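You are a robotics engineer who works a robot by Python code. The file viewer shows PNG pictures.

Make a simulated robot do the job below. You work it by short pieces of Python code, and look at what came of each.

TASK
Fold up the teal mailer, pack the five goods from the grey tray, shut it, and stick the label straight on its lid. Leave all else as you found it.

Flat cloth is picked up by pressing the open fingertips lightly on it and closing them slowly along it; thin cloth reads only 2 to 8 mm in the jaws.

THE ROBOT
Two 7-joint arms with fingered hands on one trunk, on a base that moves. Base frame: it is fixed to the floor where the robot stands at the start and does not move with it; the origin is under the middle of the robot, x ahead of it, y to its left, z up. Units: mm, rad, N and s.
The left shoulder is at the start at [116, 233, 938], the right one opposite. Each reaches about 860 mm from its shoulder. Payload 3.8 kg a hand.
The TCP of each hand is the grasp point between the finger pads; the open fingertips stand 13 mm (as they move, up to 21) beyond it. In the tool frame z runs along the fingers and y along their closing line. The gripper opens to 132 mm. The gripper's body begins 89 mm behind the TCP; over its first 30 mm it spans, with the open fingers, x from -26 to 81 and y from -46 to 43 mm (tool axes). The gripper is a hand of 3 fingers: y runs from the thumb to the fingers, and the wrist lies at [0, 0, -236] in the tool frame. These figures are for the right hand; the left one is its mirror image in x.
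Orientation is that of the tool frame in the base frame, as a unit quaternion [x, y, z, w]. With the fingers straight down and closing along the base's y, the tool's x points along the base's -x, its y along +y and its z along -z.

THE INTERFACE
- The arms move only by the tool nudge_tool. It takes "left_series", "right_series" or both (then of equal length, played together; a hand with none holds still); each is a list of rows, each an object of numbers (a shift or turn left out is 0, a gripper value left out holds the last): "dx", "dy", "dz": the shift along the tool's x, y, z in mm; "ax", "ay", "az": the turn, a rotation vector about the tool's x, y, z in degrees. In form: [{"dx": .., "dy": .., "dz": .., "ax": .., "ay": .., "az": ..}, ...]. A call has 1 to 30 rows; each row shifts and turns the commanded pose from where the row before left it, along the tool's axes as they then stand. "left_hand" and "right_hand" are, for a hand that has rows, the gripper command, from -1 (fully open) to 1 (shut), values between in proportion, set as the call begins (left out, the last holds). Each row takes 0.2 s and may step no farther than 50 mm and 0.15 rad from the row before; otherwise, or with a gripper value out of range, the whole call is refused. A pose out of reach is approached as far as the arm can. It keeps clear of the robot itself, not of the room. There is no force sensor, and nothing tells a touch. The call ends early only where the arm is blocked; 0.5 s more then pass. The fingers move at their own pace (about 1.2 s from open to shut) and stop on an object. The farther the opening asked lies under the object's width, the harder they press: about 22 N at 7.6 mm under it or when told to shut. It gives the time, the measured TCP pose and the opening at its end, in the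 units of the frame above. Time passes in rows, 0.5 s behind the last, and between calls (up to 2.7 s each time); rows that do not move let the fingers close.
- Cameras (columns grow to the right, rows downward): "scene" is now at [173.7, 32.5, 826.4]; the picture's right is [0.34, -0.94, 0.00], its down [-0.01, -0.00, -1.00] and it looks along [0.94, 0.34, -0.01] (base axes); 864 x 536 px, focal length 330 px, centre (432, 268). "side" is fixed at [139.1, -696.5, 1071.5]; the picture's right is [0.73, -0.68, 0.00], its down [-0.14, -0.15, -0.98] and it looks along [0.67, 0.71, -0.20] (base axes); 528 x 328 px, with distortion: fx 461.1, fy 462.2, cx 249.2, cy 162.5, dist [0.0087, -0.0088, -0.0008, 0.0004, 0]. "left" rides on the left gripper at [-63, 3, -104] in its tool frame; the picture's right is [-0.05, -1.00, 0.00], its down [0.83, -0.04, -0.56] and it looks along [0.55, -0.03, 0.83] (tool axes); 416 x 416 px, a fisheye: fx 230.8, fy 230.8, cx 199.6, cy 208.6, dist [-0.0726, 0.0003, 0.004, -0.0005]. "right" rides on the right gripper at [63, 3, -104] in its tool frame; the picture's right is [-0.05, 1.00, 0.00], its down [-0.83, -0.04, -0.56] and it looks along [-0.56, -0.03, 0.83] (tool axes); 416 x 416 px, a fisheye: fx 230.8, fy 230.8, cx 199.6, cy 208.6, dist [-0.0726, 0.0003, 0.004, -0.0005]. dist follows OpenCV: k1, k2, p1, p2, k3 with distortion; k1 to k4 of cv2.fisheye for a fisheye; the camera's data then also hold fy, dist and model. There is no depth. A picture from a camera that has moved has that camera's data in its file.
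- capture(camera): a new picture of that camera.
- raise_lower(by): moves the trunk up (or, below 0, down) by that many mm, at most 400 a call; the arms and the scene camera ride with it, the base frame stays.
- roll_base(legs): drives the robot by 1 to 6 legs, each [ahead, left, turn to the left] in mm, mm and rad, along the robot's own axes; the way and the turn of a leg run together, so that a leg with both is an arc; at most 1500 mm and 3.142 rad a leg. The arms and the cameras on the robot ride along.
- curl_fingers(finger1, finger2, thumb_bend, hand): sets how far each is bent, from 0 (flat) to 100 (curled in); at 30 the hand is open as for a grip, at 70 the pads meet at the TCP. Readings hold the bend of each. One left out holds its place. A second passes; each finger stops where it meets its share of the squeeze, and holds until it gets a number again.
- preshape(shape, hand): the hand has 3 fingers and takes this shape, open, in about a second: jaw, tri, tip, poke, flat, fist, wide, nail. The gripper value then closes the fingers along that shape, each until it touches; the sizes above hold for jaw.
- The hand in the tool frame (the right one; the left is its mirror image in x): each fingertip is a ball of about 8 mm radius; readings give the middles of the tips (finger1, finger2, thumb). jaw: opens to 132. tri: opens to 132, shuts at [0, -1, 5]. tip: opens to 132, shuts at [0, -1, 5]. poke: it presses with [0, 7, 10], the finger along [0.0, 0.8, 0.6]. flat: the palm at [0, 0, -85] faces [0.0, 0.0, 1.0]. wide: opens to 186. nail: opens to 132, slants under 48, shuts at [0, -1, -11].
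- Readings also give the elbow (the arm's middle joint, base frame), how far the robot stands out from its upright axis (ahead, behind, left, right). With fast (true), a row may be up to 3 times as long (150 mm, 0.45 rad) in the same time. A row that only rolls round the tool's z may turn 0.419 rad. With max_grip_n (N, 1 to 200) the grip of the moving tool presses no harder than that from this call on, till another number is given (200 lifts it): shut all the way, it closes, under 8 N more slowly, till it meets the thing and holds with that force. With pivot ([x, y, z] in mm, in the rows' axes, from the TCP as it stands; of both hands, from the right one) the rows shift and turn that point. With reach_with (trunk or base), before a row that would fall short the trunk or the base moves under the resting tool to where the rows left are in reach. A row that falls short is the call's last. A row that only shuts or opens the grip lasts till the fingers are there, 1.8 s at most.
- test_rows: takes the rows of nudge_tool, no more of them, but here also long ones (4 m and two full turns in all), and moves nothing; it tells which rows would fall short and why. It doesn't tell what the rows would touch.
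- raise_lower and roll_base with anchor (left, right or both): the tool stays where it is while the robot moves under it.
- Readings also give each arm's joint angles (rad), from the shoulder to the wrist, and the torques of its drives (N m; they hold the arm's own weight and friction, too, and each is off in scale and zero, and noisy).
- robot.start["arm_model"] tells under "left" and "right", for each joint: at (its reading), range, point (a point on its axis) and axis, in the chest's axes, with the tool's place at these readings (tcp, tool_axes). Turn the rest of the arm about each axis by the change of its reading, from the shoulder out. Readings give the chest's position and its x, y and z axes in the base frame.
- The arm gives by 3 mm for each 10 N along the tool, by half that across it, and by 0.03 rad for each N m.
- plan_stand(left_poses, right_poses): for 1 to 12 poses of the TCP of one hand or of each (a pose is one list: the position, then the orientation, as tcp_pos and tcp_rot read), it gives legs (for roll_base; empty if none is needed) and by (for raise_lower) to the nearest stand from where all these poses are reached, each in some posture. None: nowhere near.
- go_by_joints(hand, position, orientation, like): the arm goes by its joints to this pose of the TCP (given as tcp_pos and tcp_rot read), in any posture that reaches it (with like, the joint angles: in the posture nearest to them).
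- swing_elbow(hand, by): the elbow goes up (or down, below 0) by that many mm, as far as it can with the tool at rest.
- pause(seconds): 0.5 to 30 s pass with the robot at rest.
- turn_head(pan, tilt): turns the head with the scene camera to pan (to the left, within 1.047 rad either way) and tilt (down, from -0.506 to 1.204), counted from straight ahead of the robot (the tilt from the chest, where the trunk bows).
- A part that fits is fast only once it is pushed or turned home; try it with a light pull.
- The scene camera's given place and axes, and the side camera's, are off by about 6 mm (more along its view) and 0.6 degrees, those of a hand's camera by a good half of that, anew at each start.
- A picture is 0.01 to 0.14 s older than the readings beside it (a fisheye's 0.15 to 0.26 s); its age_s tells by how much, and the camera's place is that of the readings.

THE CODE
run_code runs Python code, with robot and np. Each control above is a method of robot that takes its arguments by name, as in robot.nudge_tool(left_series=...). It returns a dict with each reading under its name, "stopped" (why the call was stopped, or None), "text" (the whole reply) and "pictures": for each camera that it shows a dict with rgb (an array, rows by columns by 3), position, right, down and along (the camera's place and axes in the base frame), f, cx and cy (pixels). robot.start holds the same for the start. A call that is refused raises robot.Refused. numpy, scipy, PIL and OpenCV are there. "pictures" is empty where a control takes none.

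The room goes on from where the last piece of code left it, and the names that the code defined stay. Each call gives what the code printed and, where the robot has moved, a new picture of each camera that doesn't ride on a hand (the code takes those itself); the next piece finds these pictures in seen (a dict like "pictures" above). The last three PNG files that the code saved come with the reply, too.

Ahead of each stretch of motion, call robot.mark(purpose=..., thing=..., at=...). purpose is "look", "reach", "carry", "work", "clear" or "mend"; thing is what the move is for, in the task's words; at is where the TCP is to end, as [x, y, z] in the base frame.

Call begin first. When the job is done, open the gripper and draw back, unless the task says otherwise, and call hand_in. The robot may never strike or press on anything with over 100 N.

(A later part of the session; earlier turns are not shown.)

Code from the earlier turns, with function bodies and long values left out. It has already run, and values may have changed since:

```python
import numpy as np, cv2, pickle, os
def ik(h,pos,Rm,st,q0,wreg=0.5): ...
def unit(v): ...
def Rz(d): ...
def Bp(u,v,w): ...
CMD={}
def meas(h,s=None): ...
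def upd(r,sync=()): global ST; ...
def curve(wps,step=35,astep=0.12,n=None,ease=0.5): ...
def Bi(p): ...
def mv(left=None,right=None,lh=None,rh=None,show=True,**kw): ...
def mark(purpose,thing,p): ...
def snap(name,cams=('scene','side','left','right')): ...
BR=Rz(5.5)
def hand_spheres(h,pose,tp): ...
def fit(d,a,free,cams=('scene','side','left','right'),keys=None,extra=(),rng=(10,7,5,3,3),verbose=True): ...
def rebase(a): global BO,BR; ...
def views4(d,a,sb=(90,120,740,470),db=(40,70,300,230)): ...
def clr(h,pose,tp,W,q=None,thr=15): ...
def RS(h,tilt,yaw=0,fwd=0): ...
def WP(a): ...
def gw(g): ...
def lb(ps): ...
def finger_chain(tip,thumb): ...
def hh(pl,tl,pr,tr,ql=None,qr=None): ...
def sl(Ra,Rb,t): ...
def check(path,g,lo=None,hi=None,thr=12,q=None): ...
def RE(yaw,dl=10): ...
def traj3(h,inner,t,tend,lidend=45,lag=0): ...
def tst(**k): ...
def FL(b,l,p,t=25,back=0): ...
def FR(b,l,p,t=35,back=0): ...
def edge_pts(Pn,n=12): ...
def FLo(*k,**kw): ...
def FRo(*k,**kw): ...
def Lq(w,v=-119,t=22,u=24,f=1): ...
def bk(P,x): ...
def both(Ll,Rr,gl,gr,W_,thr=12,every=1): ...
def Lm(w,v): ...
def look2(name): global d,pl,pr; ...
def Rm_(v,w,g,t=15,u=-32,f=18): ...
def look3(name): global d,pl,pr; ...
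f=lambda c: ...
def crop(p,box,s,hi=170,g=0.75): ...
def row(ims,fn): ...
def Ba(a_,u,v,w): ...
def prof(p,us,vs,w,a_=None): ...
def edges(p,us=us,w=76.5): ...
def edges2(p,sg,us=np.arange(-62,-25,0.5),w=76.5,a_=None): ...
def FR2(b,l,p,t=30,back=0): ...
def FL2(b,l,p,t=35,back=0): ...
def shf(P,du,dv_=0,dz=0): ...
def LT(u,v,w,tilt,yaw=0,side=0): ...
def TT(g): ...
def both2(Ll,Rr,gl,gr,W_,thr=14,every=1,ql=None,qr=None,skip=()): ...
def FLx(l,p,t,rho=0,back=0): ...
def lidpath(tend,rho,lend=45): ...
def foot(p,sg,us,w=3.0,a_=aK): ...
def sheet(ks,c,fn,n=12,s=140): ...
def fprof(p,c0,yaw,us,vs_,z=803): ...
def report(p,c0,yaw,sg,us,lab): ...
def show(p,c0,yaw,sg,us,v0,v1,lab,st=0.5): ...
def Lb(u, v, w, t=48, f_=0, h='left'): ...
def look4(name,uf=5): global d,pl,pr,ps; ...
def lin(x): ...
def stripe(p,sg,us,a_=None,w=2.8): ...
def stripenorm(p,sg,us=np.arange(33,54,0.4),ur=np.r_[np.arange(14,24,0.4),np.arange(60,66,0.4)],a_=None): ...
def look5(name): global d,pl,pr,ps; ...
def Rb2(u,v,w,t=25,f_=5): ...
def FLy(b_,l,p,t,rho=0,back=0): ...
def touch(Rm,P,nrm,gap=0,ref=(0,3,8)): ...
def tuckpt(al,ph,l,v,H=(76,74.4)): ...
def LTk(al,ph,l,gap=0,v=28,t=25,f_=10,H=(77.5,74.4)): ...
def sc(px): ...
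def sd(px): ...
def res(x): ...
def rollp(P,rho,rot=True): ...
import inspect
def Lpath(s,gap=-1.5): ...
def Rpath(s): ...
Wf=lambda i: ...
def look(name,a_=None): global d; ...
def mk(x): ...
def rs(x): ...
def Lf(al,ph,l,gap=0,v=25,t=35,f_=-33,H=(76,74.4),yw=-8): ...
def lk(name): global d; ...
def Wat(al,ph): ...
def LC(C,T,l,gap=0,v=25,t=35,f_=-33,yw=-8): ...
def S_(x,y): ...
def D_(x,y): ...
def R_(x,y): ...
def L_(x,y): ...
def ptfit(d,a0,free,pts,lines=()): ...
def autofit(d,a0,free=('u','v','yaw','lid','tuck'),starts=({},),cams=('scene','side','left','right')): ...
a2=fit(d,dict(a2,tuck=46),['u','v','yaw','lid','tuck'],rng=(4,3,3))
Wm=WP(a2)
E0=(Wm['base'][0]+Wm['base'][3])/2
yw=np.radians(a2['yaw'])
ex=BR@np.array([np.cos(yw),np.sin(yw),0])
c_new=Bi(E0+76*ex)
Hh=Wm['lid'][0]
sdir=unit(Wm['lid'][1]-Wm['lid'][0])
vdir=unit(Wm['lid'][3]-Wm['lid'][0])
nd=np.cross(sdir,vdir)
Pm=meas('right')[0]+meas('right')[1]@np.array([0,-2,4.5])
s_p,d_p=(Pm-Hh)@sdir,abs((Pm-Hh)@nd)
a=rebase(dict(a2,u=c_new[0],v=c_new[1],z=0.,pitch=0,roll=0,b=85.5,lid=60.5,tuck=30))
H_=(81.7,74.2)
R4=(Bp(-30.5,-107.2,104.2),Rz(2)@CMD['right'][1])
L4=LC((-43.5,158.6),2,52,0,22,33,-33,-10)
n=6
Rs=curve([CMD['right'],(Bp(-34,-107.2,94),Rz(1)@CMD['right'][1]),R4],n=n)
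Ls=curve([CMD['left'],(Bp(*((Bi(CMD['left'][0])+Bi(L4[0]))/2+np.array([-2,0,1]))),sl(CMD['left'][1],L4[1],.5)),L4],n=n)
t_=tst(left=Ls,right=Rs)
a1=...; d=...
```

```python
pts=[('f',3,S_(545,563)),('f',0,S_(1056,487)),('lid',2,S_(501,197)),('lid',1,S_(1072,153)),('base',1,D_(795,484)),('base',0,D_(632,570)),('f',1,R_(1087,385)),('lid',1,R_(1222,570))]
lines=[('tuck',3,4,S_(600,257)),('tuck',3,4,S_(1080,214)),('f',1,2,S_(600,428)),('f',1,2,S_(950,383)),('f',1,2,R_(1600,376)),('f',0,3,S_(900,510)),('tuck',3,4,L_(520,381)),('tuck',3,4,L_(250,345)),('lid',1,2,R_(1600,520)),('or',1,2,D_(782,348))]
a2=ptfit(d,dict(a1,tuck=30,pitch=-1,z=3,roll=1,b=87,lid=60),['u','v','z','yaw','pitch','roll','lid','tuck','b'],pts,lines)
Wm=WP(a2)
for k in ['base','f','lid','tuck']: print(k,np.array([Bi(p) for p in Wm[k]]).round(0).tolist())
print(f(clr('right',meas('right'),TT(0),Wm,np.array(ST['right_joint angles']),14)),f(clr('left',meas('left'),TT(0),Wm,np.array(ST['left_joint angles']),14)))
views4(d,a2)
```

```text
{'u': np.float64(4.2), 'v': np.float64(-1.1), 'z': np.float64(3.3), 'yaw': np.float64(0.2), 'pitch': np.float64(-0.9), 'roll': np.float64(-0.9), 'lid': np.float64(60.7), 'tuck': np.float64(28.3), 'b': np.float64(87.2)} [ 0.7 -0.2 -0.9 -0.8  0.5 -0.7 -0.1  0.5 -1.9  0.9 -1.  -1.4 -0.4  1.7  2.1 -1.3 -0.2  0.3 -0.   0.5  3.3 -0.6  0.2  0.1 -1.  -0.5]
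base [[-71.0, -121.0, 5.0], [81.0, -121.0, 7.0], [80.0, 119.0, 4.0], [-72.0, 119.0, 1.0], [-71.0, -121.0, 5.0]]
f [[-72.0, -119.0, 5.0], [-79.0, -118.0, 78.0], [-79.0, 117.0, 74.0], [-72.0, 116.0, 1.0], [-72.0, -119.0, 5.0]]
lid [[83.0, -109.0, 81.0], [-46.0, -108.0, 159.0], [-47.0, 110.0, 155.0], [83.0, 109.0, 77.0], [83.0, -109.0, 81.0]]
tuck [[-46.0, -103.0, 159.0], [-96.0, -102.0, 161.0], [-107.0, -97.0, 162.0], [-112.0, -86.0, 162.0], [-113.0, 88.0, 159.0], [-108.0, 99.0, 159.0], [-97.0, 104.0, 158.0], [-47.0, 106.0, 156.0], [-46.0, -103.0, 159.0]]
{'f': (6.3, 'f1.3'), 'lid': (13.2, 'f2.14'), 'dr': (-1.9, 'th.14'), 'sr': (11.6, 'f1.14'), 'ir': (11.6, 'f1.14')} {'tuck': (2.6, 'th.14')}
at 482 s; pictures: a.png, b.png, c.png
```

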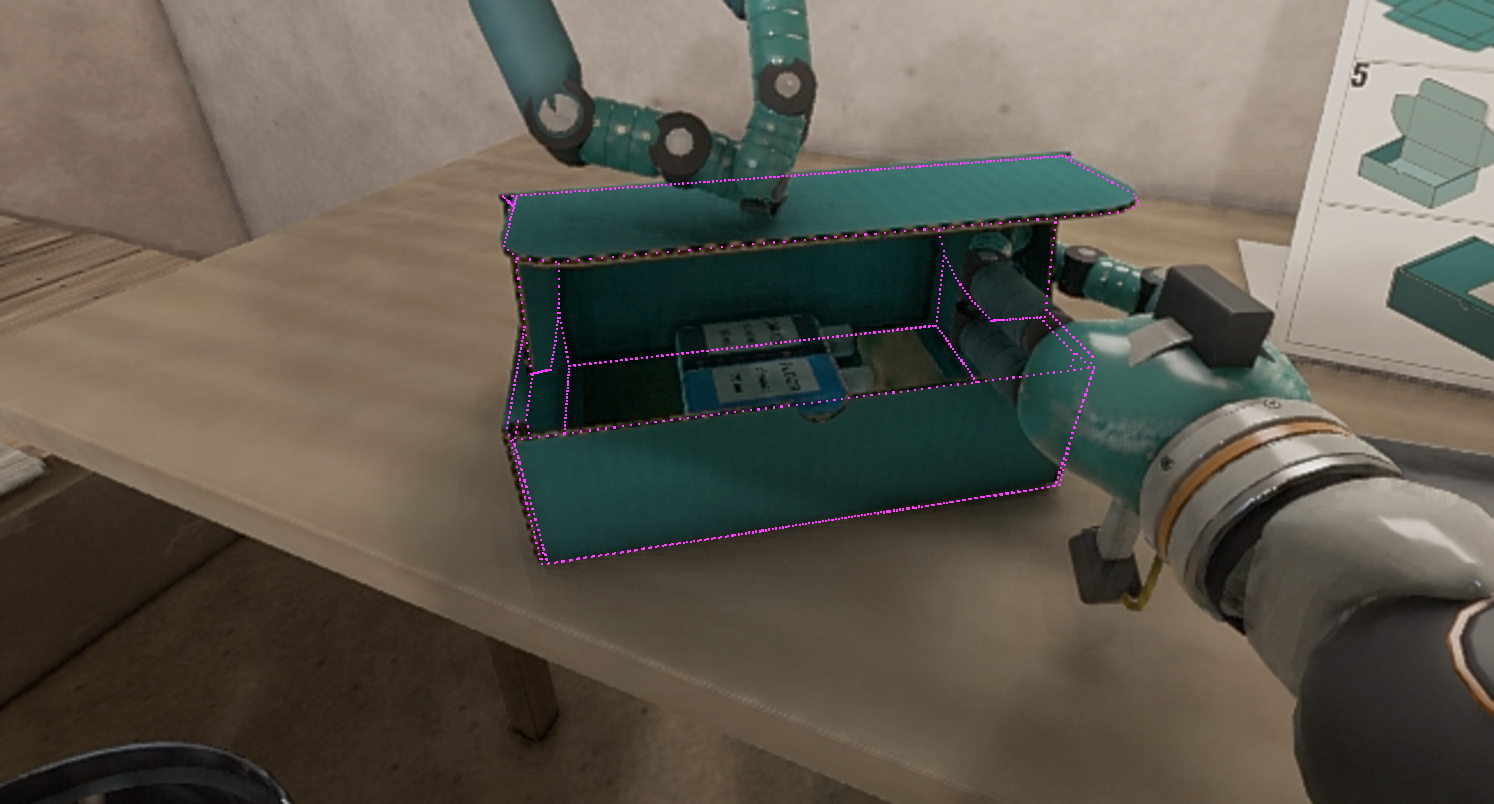

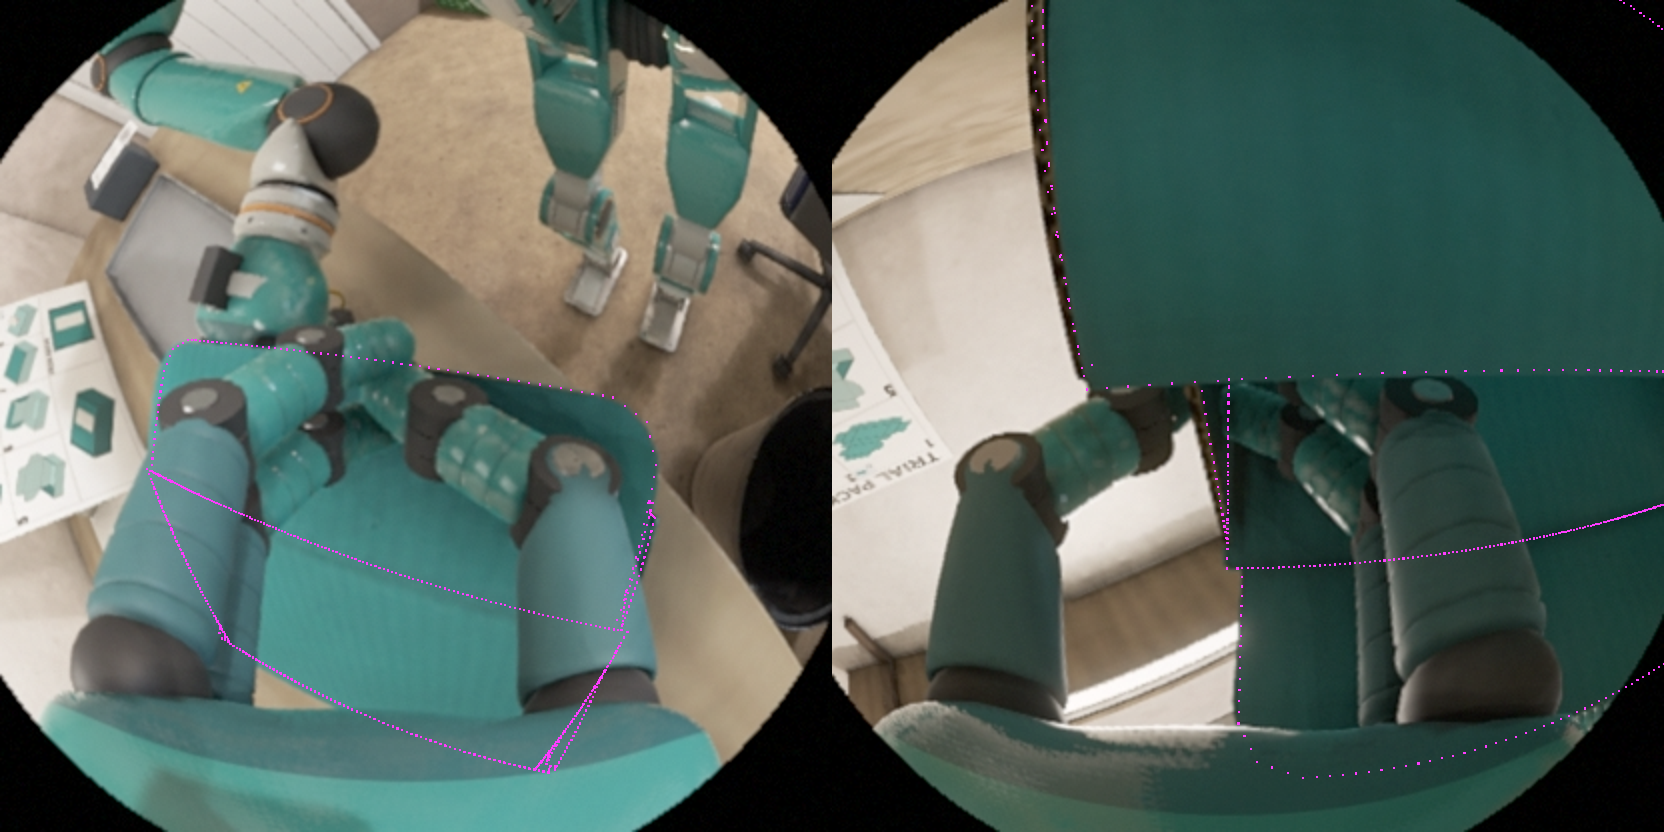

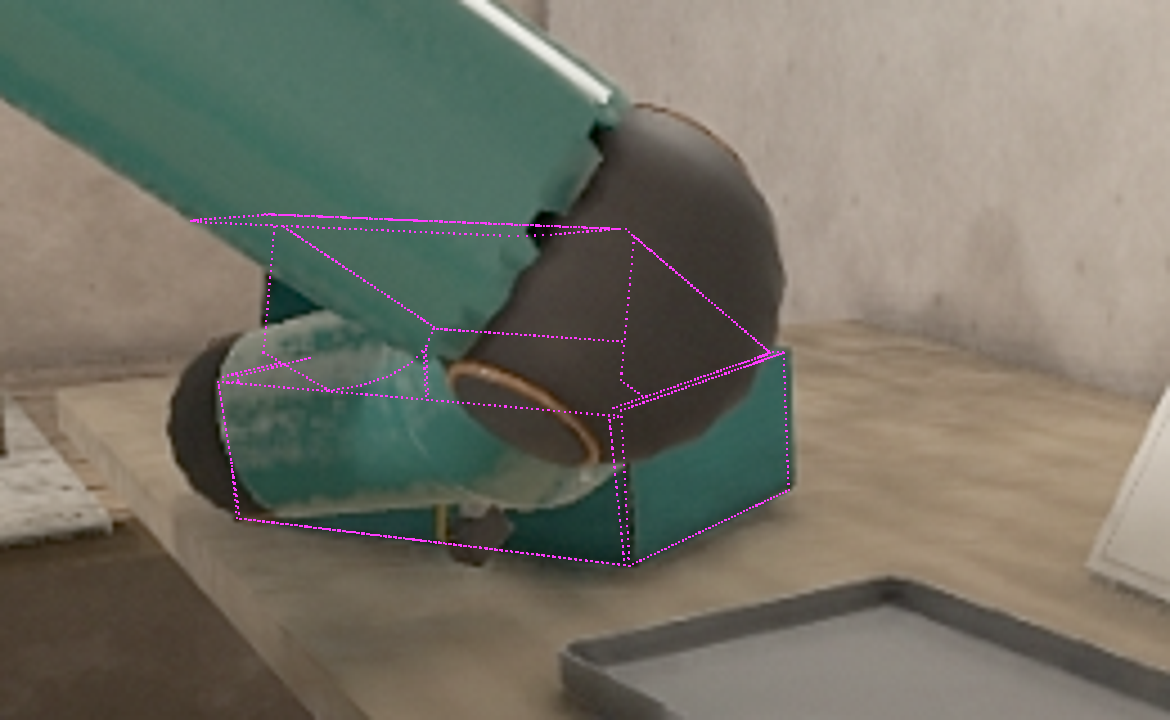

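```python
hs=hand_spheres('left',(np.zeros(3),np.eye(3)),TT(0))
print(type(hs),len(hs))
try:
    for x in hs: print(x)
except Exception as e: print(e)
```

```text
<class 'numpy.ndarray'> 58
[ 12.  27. -90.  11.]
[ 12.    31.3  -77.77  11.  ]
[ 12.    35.6  -65.55  11.  ]
[ 12.    39.9  -53.32  11.  ]
[ 12.   44.2 -41.1  11. ]
[ 12.   44.2 -41.1   9.5]
[ 12.    38.27 -34.08   9.5 ]
[ 12.    32.34 -27.06   9.5 ]
[ 12.    26.41 -20.04   9.5 ]
[ 12.    20.48 -13.02   9.5 ]
[ 12.    20.48 -13.02   8.5 ]
[12.   17.48 -8.52  8.5 ]
[12.   14.49 -4.01  8.5 ]
[12.   11.49  0.49  8.5 ]
[12.   8.5  5.   8.5]
[-12.  27. -90.  11.]
[-12.    31.3  -77.77  11.  ]
[-12.    35.6  -65.55  11.  ]
[-12.    39.9  -53.32  11.  ]
[-12.   44.2 -41.1  11. ]
[-12.   44.2 -41.1   9.5]
[-12.    38.27 -34.08   9.5 ]
[-12.    32.34 -27.06   9.5 ]
[-12.    26.41 -20.04   9.5 ]
[-12.    20.48 -13.02   9.5 ]
[-12.    20.48 -13.02   8.5 ]
[-12.    17.48  -8.52   8.5 ]
[-12.    14.49  -4.01   8.5 ]
[-12.    11.49   0.49   8.5 ]
[-12.    8.5   5.    8.5]
[  0. -27. -90.  11.]
[  0.   -31.32 -77.78  11.  ]
[  0.   -35.64 -65.57  11.  ]
[  0.   -39.96 -53.35  11.  ]
[  0.   -44.28 -41.14  11.  ]
[  0.   -44.28 -41.14   9.5 ]
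[  0.   -38.37 -34.26   9.5 ]
[  0.   -32.47 -27.39   9.5 ]
[  0.   -26.57 -20.51   9.5 ]
[  0.   -20.67 -13.63   9.5 ]
[  0.   -20.67 -13.63   8.5 ]
[  0.   -17.67  -9.13   8.5 ]
[  0.   -14.68  -4.62   8.5 ]
[  0.   -11.69  -0.11   8.5 ]
[ 0.  -8.7  4.4  8.5]
[   0.  -20. -108.   27.]
[   0.    0. -108.   27.]
[   0.   20. -108.   27.]
[   0.  -20. -125.   27.]
[   0.    0. -125.   27.]
[   0.   20. -125.   27.]
[   0.    0. -150.   36.]
[   0.    0. -175.   36.]
[   0.    0. -200.   30.]
[   0.    0. -236.   50.]
[ -63.    3. -108.   19.]
[ -45.    3. -112.   10.]
[  33.    0. -120.   14.]
at 482 s; pictures: none, as the robot has not moved
```

```python
a=rebase(dict(a2,z=0.,pitch=0,roll=0,b=86,lid=62,tuck=28))
H_=(81.1,74.2)
def Wat(al,ph): return WP(dict(a,lid=180-al-a['b'],tuck=ph))
def Ltip(al,ph,m=12,gap=0,v=12,t=35,f_=-33,yw=-5,H=None):
    Q,n=tuckpt(al,ph,66,v,H or H_);Rm=RS('left',t,yw,f_)
    return (Bp(*Q)-Rm@np.array([12+7.8+gap,3+0.62*m,4.5-0.78*m]),Rm)
def Rlidp(al,s,gap=0,v=-28,t=30,f_=5,yw=0,H=None):
    H=H or H_;A_=np.radians(al);n=np.array([np.sin(A_),0,np.cos(A_)])
    P=np.array([H[0]-s*np.cos(A_),v,H[1]+s*np.sin(A_)])+1.4*n
    return touch(RS('right',t,yw,f_),P,n,gap)
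ql0=np.array(ST['left_joint angles']);qr0=np.array(ST['right_joint angles'])
LA=[Ltip(32,p_,12,0,12,35,-33+(p_-28)/60*25,-5) for p_ in (28,38,48,58,68,78,88)]
qr_seed=np.array([0.95,0.65,-0.6,1.6,-1.2,1.0,-0.2])
for s in (65,80):
  for t,f_,yw in [(30,-10,0),(30,5,0),(30,15,0),(40,0,0),(40,10,0),(30,0,-20),(40,-10,-25),(30,-10,-35)]:
    P=Rlidp(32,s,0,-28,t,f_,yw)
    # walk there
    q=qr0.copy()
    for Pi in curve([CMD['right'],(Bp(-110,-150,150),sl(CMD['right'][1],P[1],0.3)),(Bp(-20,-130,190),sl(CMD['right'][1],P[1],0.8)),P],n=14): q,e=ik('right',*Pi,ST,q,0.5)
    print(s,t,f_,yw,Bi(P[0]).round(0),round(e,1),q.round(2),f(clr('right',P,TT(0),Wat(32,50),q,25)),[hh(L,TT(0),P,TT(0),ql0,q)[0] for L in LA[::3]])
ql=ql0
for i,L in enumerate(LA):
    ql,e=ik('left',*L,ST,ql,0.5);print(Bi(L[0]).round(0),round(e,1),ql.round(2),f(clr('left',L,TT(0),Wat(32,28+10*i),ql,14)))
```

```text
BO [699.3  222.72 800.2 ] yaw 21.64
65 30 -10 0 [ 33. -35. 124.] 0.0 [ 1.64  0.22 -1.27  0.28  2.06 -1.59 -1.46] {'lid': (-0.8, 'th.14'), 'dr': (20.6, 'th.4')} [92.7, 105.2, 94.8]
65 30 5 0 [ 33. -35. 127.] 0.0 [ 1.56  0.58 -1.32  1.03  2.01 -1.17 -1.23] {'lid': (1.9, 'f1.14'), 'dr': (21.3, 'th.4')} [75.8, 85.8, 87.2]
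65 30 15 0 [ 34. -35. 128.] 0.0 [ 1.56  0.69 -1.38  1.27  1.94 -0.93 -1.18] {'lid': (1.6, 'f1.14'), 'dr': (21.0, 'th.4')} [68.5, 75.1, 77.9]
65 40 0 0 [ 33. -35. 125.] 0.0 [ 1.53  0.52 -1.31  0.81  2.23 -1.26 -1.42] {'lid': (-0.3, 'th.14'), 'dr': (11.4, 'th.4')} [93.6, 101.0, 92.4]
65 40 10 0 [ 34. -35. 126.] 0.0 [ 1.51  0.65 -1.35  1.08  2.21 -1.03 -1.43] {'lid': (2.3, 'f1.14'), 'tuck': (24.3, 'body10'), 'dr': (12.6, 'th.4')} [87.5, 91.9, 86.7]
65 30 0 -20 [ 31. -34. 125.] 0.0 [ 1.48  0.63 -1.2   1.21  1.78 -1.12 -0.73] {'lid': (-1.2, 'th.14'), 'dr': (13.7, 'th.4')} [51.2, 64.8, 74.9]
65 40 -10 -25 [ 29. -35. 122.] 0.0 [ 1.41  0.65 -1.17  1.13  2.   -1.07 -0.78] {'lid': (-9.9, 'th.4'), 'dr': (6.5, 'th.3')} [65.1, 76.1, 84.2]
65 30 -10 -35 [ 28. -34. 123.] 0.0 [ 1.41  0.61 -1.08  1.2   1.71 -1.17 -0.43] {'lid': (-5.8, 'th.14'), 'dr': (14.2, 'th.4')} [49.6, 65.8, 76.4]
80 30 -10 0 [ 20. -35. 132.] 0.0 [ 1.61  0.38 -1.27  0.62  2.07 -1.51 -1.3 ] {'lid': (-0.8, 'th.14'), 'dr': (20.6, 'th.4')} [86.6, 94.6, 81.5]
80 30 5 0 [ 21. -35. 135.] 0.0 [ 1.57  0.63 -1.33  1.13  2.   -1.15 -1.18] {'lid': (1.9, 'f1.14'), 'dr': (21.3, 'th.4')} [70.8, 81.1, 77.0]
80 30 15 0 [ 21. -35. 136.] 0.0 [ 1.57  0.74 -1.4   1.35  1.93 -0.92 -1.14] {'lid': (1.6, 'f1.14'), 'dr': (21.0, 'th.4')} [64.0, 72.0, 68.8]
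80 40 0 0 [ 21. -35. 133.] 0.0 [ 1.53  0.59 -1.32  0.94  2.23 -1.23 -1.36] {'lid': (-0.3, 'th.14'), 'dr': (11.4, 'th.4')} [85.1, 89.6, 80.5]
80 40 10 0 [ 21. -35. 134.] 0.0 [ 1.52  0.7  -1.37  1.18  2.2  -1.   -1.38] {'lid': (2.3, 'f1.14'), 'dr': (12.6, 'th.4')} [76.3, 80.6, 76.6]
80 30 0 -20 [ 18. -34. 133.] 0.0 [ 1.48  0.67 -1.21  1.29  1.78 -1.11 -0.68] {'lid': (-1.2, 'th.14'), 'dr': (13.7, 'th.4')} [46.5, 62.8, 76.4]
80 40 -10 -25 [ 17. -35. 130.] 0.0 [ 1.41  0.7  -1.18  1.23  2.   -1.05 -0.74] {'lid': (-9.9, 'th.4'), 'dr': (6.5, 'th.3')} [60.2, 73.6, 82.3]
80 30 -10 -35 [ 16. -34. 131.] 0.0 [ 1.4   0.65 -1.09  1.29  1.71 -1.17 -0.38] {'lid': (-5.8, 'th.14'), 'tuck': (18.8, 'th.3'), 'dr': (14.2, 'th.4')} [44.2, 63.4, 77.2]
[-134.   20.  163.] 0.0 [ 1.03  0.71 -0.68  1.72 -1.32  1.45  2.99] {'tuck': (-0.6, 'f1.12')}
[-134.   20.  150.] 0.0 [ 1.01  0.72 -0.69  1.77 -1.38  1.42  2.98] {'tuck': (-0.4, 'f1.12')}
[-132.   20.  137.] 0.0 [ 0.99  0.73 -0.71  1.81 -1.46  1.38  2.96] {'tuck': (-0.3, 'f1.12')}
[-128.   20.  124.] 0.0 [ 0.98  0.74 -0.73  1.84 -1.53  1.35  2.94] {'tuck': (-0.2, 'f1.12')}
[-122.   20.  113.] 0.0 [ 0.96  0.75 -0.74  1.86 -1.6   1.31  2.93] {'tuck': (-0.1, 'f1.12')}
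[-115.   20.  102.] 0.0 [ 0.95  0.75 -0.76  1.88 -1.67  1.28  2.91] {'tuck': (0.0, 'f1.12')}
[-105.   20.   93.] 0.0 [ 0.94  0.76 -0.77  1.89 -1.74  1.25  2.89] {'f': (12.3, 'f1.14'), 'tuck': (0.1, 'f1.12')}
at 482 s; pictures: none, as the robot has not moved
```

```python
c0=Bi(CMD['right'][0]);print(c0)
Ra=(Bp(*(c0+[0,0,-4.5])),CMD['right'][1])
Rb_=[Ra]+[(Bp(*(c0+np.array(x))),CMD['right'][1]) for x in ([-10,0,-3.5],[-32,0,-2],[-56,-2,-1],[-76,-9,0])]
for P in Rb_: print(Bi(P[0]).round(0),f(clr('right',P,TT(20),Wat(32,28),qr0,14)))
t_=tst(right=[Ra]+Rb_);print(t_)
if 'every row' in t_:
    mark('clear','teal mailer: let go of the dust flap',Rb_[-1][0])
    r=mv(right=[Ra],show=False)
    r=mv(right=Rb_,rh=gw(20))
    d=snap('m7')
    a1=fit(d,dict(a),['u','v','yaw','lid','tuck','b'],rng=(10,7,5,3,3))
    views4(d,a1)
```

```text
[ -35.02 -105.96  104.2 ]
[ -35. -106.  100.] {'f': (3.6, 'f1.3'), 'dr': (7.5, 'th.14')}
[ -45. -106.  101.] {'f': (4.3, 'f1.4'), 'dr': (7.7, 'th.14')}
[ -67. -106.  102.] {'f': (6.9, 'f1.9'), 'dr': (11.3, 'f1.14')}
[ -91. -108.  103.] {'f': (8.3, 'f1.14')}
[-111. -115.  104.] {}
every row is in reach
t 487.7 stopped: None chest [168.2, 141.1, 1179.6]
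left box [-106.6   31.8  178.6] err [0.5 0.9 1.1] fkerr [-0.7  0.2  2.3] rot [-0.1 -0.2  0.3] F [0.3 0.1 0.5] gap 0.0 wide [72.0, 73.0, 70.0]
   tips [[-118.0, 29.8, 182.4], [-99.0, 26.6, 170.2], [-107.7, 32.1, 176.6]] tool [[-11.2, 1.9, 4.4], [11.6, 1.9, 4.2], [0.1, -1.3, 1.9]] q [1.129, 0.696, -0.684, 1.557, -1.244, 1.593, 2.854]
right box [-110.5 -113.3  103.9] err [ 0.5  1.7 -0.3] fkerr [ 0.3 -0.4  2.3] rot [-0.   0.1  0. ] F [-0.3  0.4 -3.3] gap 19.8 wide [64.0, 64.0, 64.0]
   tips [[-104.4, -95.0, 92.7], [-104.1, -95.9, 116.5], [-108.2, -133.1, 103.2]] tool [[11.8, 18.3, 4.9], [-12.1, 18.1, 5.2], [0.1, -19.7, 3.6]] q [0.744, 0.869, -1.443, 2.157, -0.953, -1.325, 0.258]
fit {'u': (-0.5, 0.4), 'v': (-0.2, 0.2), 'yaw': (0.5, 0.1), 'lid': (62.7, 0.6), 'tuck': (27.6, 0.7), 'b': (86.0, 0.4)} {'scene': 154, 'left': 10, 'right': 64} med 0.51
at 488 s; pictures: scene, side, a.png, b.png, c.png
```

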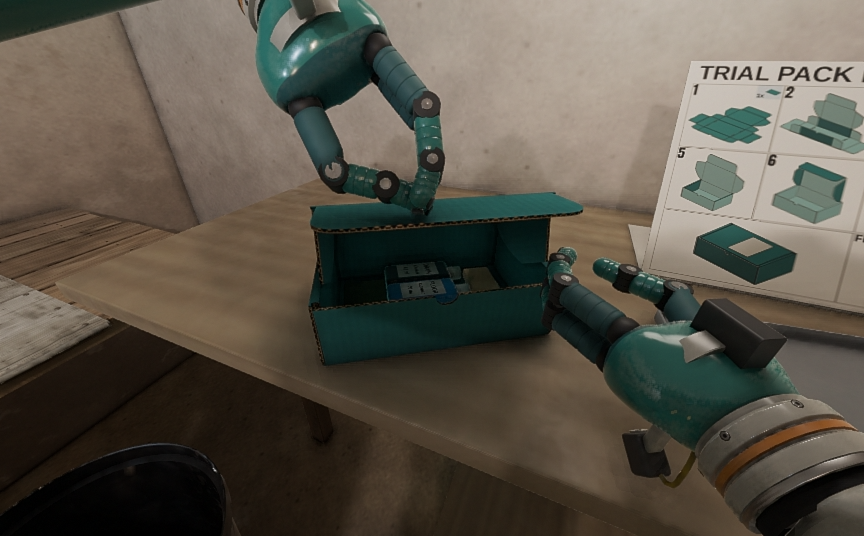

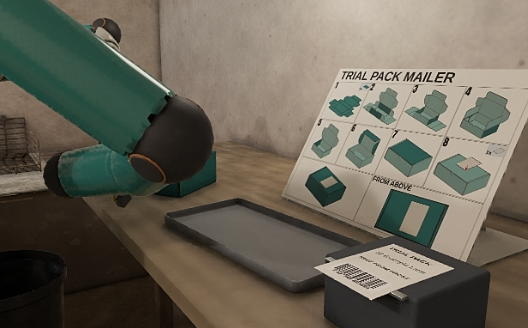

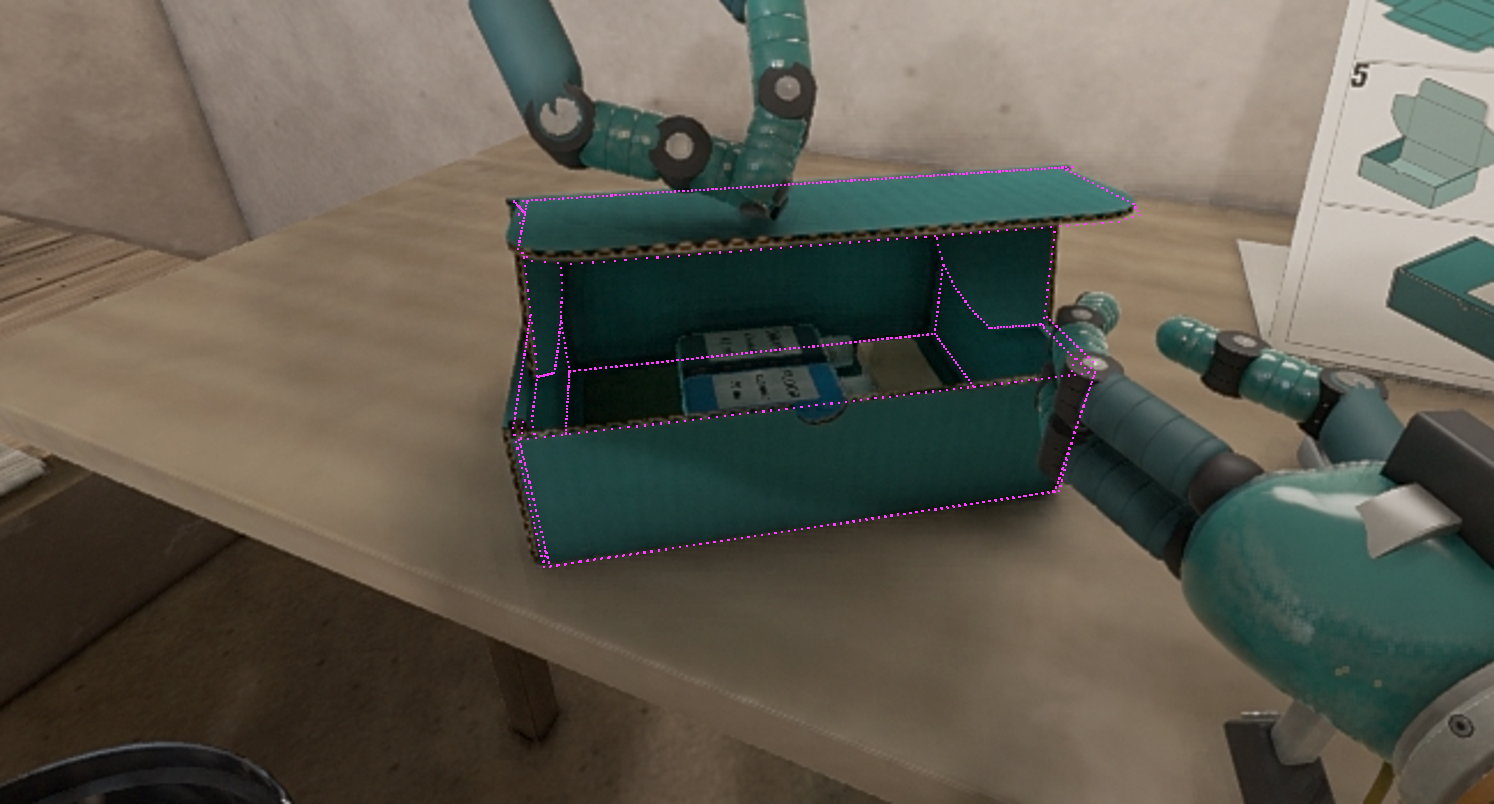

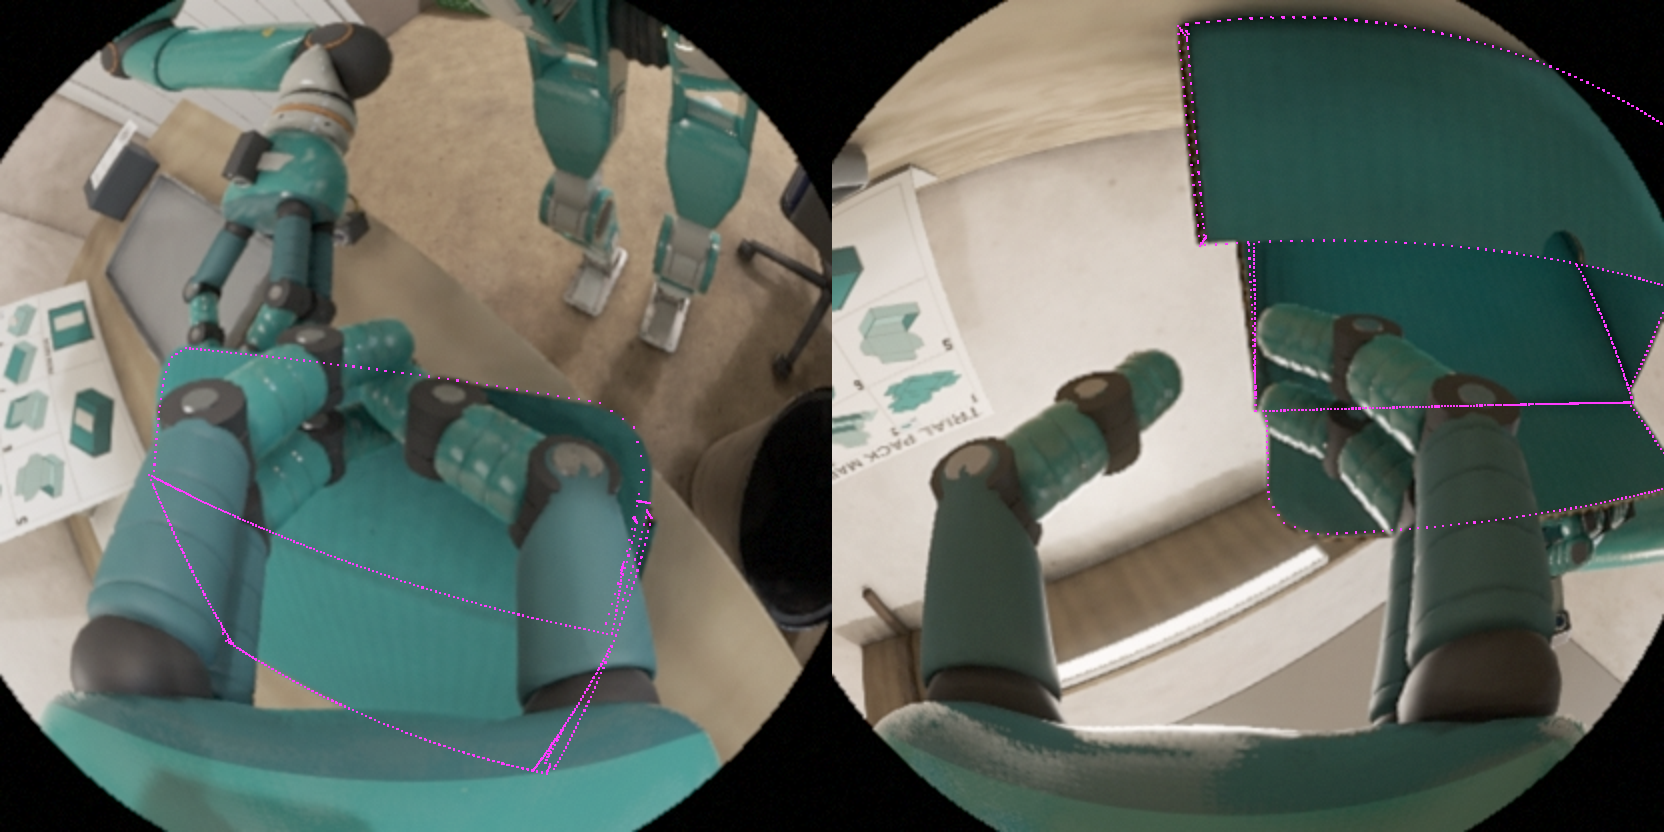

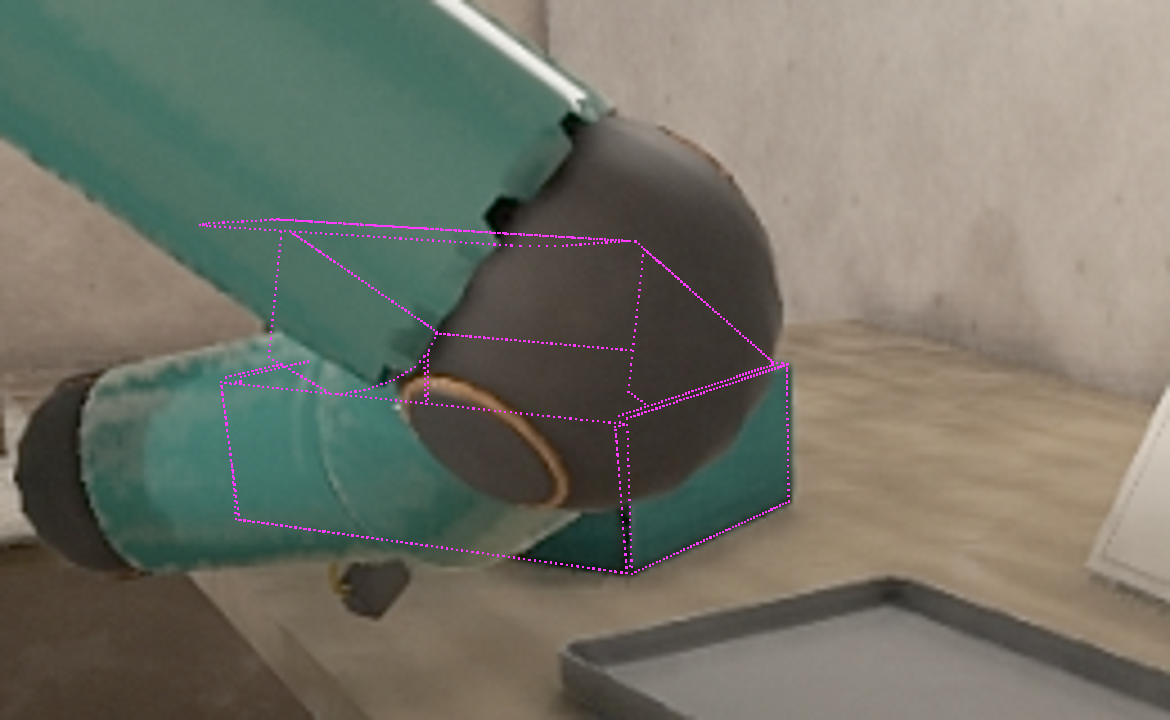

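```python
a=rebase(dict(a1,z=0.));H_=(81.1,74.2)
qr0=np.array(ST['right_joint angles']);ql0=np.array(ST['left_joint angles'])
RT=Rlidp(31.3,72,1.0,-25,30,5,0)
R0=CMD['right'];so=lambda t:sl(R0[1],RT[1],t)
wps=[R0,(Bp(-108,-150,118),so(0.15)),(Bp(-72,-160,155),so(0.45)),(Bp(-20,-115,172),so(0.8)),(Bp(22,-55,155),so(0.98)),RT]
Rs=curve(wps,step=35,astep=0.13);n=len(Rs);print(n)
L0=CMD['left']
LE=Ltip(31.3,25,12,3,10,35,-33,-8)
wl_=[L0,(Bp(*(Bi(L0[0])+[-18,-5,4])),sl(L0[1],LE[1],.4)),(Bp(*(Bi(LE[0])+[1,2,13])),sl(L0[1],LE[1],.8)),LE]
Ls=curve(wl_,n=6);Ls=[L0]*(n-6)+Ls
print(tst(left=Ls,right=Rs))
both2(Ls,Rs,0,0,Wat(31.3,25),thr=25);
```

```text
BO [698.89 222.33 800.2 ] yaw 22.1
17
every row is in reach
0 [-106.   32.  178.] {'tuck': (0.9, 'th.14')} [-1.25  1.6   2.85] 0.0 | [-112. -125.  107.] {'f': (23.1, 'f1.14'), 'efr': (24.5, 'f1.14')} [-0.88 -1.28  0.27] 0.0 hh 102.9
1 [-106.   32.  178.] {'tuck': (0.9, 'th.14')} [-1.25  1.6   2.85] 0.0 | [-112. -139.  111.] {} [-0.78 -1.22  0.28] 0.0 hh 112.7
2 [-106.   32.  178.] {'tuck': (0.9, 'th.14')} [-1.25  1.6   2.85] 0.0 | [-109. -149.  117.] {} [-0.64 -1.15  0.28] 0.0 hh 119.5
3 [-106.   32.  178.] {'tuck': (0.9, 'th.14')} [-1.25  1.6   2.85] 0.0 | [-102. -152.  124.] {'tuck': (21.2, 'f2.6')} [-0.46 -1.08  0.26] 0.0 hh 119.4
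4 [-106.   32.  178.] {'tuck': (0.9, 'th.14')} [-1.25  1.6   2.85] 0.0 | [ -94. -155.  133.] {'tuck': (15.5, 'f2.4')} [-0.25 -0.99  0.24] 0.0 hh 120.2
5 [-106.   32.  178.] {'tuck': (0.9, 'th.14')} [-1.25  1.6   2.85] 0.0 | [ -85. -157.  143.] {'tuck': (16.2, 'f1.4')} [-0.01 -0.88  0.19] 0.0 hh 121.6
6 [-106.   32.  178.] {'tuck': (0.9, 'th.14')} [-1.25  1.6   2.85] 0.0 | [ -76. -159.  152.] {'tuck': (17.6, 'f1.4')} [ 0.26 -0.76  0.1 ] 0.0 hh 120.5
7 [-106.   32.  178.] {'tuck': (0.9, 'th.14')} [-1.25  1.6   2.85] 0.0 | [ -67. -160.  158.] {'tuck': (22.9, 'f1.7')} [ 0.55 -0.64 -0.05] 0.0 hh 118.8
8 [-106.   32.  178.] {'tuck': (0.9, 'th.14')} [-1.25  1.6   2.85] 0.0 | [ -57. -154.  163.] {'tuck': (24.8, 'f1.8')} [ 0.9  -0.57 -0.26] 0.0 hh 113.1
9 [-106.   32.  178.] {'tuck': (0.9, 'th.14')} [-1.25  1.6   2.85] 0.0 | [ -46. -144.  168.] {'lid': (15.6, 'f1.14'), 'tuck': (19.2, 'f1.13'), 'dr': (19.4, 'f1.14')} [ 1.28 -0.57 -0.55] 0.0 hh 103.3
10 [-106.   32.  178.] {'tuck': (0.9, 'th.14')} [-1.25  1.6   2.85] 0.0 | [ -34. -130.  171.] {'lid': (6.5, 'f1.14'), 'tuck': (9.7, 'f1.14'), 'dr': (9.1, 'f1.14')} [ 1.59 -0.66 -0.79] 0.0 hh 91.1
11 [-112.   31.  180.] {'tuck': (2.9, 'th.14')} [-1.25  1.58  2.87] 0.0 | [ -21. -116.  172.] {'lid': (10.7, 'f1.14'), 'tuck': (11.9, 'f1.14'), 'dr': (11.1, 'f1.14')} [ 1.79 -0.78 -0.95] 0.0 hh 81.1
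12 [-119.   29.  181.] {'tuck': (5.5, 'f1.14')} [-1.25  1.56  2.9 ] 0.0 | [ -6. -98. 170.] {'lid': (17.4, 'f1.14'), 'tuck': (24.1, 'f1.14'), 'dr': (21.4, 'th.14')} [ 1.92 -0.9  -1.06] 0.0 hh 74.2
13 [-128.   25.  181.] {'tuck': (6.6, 'f1.14')} [-1.26  1.53  2.94] 0.0 | [ 11. -75. 163.] {'lid': (21.2, 'f1.14')} [ 2.01 -1.01 -1.15] 0.0 hh 76.1
14 [-136.   21.  178.] {'tuck': (8.8, 'f1.14')} [-1.28  1.5   2.97] 0.0 | [ 22. -56. 155.] {'lid': (20.9, 'f1.14')} [ 2.08 -1.12 -1.22] 0.0 hh 85.0
15 [-137.   20.  172.] {'tuck': (6.1, 'f1.14')} [-1.29  1.49  2.97] 0.0 | [ 26. -42. 144.] {'lid': (13.3, 'f1.14')} [ 2.09 -1.12 -1.23] 0.0 hh 77.5
16 [-137.   19.  165.] {'tuck': (2.4, 'f1.12')} [-1.3   1.48  2.96] 0.0 | [ 27. -32. 131.] {'lid': (3.0, 'f1.14'), 'dr': (23.6, 'th.4')} [ 2.09 -1.12 -1.24] 0.0 hh 69.8
at 490 s; pictures: scene, side
```

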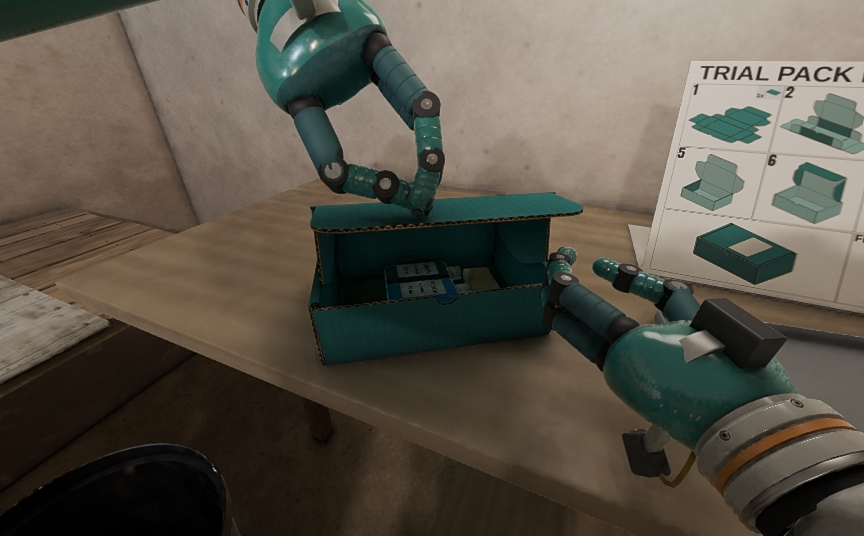

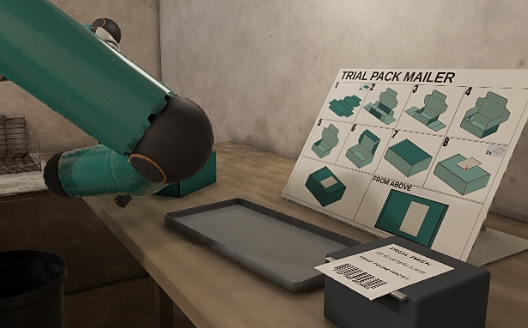

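```python
wps=[R0,(Bp(-110,-153,118),so(0.15)),(Bp(-72,-166,163),so(0.45)),(Bp(-18,-118,187),so(0.8)),(Bp(22,-55,160),so(0.98)),RT]
Rs=curve(wps,step=35,astep=0.13);n=len(Rs)
Ls=curve(wl_,n=6);Ls=[L0]*(n-6)+Ls
print(min(min([v[0] for v in f(clr('right',P,TT(0),Wat(31.3,25),None,40)).values()]+[99]) for P in Rs[:-2]))
t_=tst(left=Ls,right=Rs);print(t_)
if 'every row' in t_:
    mark('reach','teal mailer: lid and tuck flap',RT[0])
    r=mv(left=Ls,right=Rs,rh=1)
    d=snap('m8')
    a1=fit(d,dict(a,tuck=25),['u','v','yaw','lid','tuck','b'],rng=(10,7,5,3,3))
    views4(d,a1)
```

```text
19.4
every row is in reach
t 496.2 stopped: None chest [168.0, 141.1, 1180.0]
left box [-135.6   20.9  165.3] err [ 1.3  1.8 -0. ] fkerr [0.2 0.9 1.2] rot [-0.2 -0.1 -0.3] F [-0.4 -0.5 -0.5] gap 0.0 wide [72.0, 73.0, 70.0]
   tips [[-148.2, 18.2, 169.4], [-127.2, 17.8, 156.3], [-136.7, 21.1, 163.3]] tool [[-12.4, 1.9, 5.1], [12.2, -0.1, 3.4], [0.1, -1.3, 1.9]] q [1.044, 0.691, -0.675, 1.698, -1.304, 1.491, 2.953]
right box [ 27.7 -30.8 132. ] err [0.3 0.8 1.4] fkerr [-0.2  2.   2.8] rot [0.3 0.  0.1] F [-0.2 -1.4  1.3] gap 0.0 wide [73.0, 73.0, 72.0]
   tips [[16.2, -29.1, 129.0], [40.0, -28.1, 130.5], [27.9, -32.5, 129.8]] tool [[11.7, 0.5, 2.6], [-12.2, 1.0, 3.6], [-0.1, -2.6, 1.0]] q [1.67, 0.607, -1.539, 1.072, 2.218, -1.065, -1.283]
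fit {'u': (3.0, 0.4), 'v': (0.4, 0.2), 'yaw': (-0.2, 0.1), 'lid': (58.7, 0.7), 'tuck': (23.7, 0.7), 'b': (89.0, 0.5)} {'scene': 153, 'side': 117, 'left': 6, 'right': 1} med 0.53
at 497 s; pictures: scene, side, a.png, b.png, c.png
```

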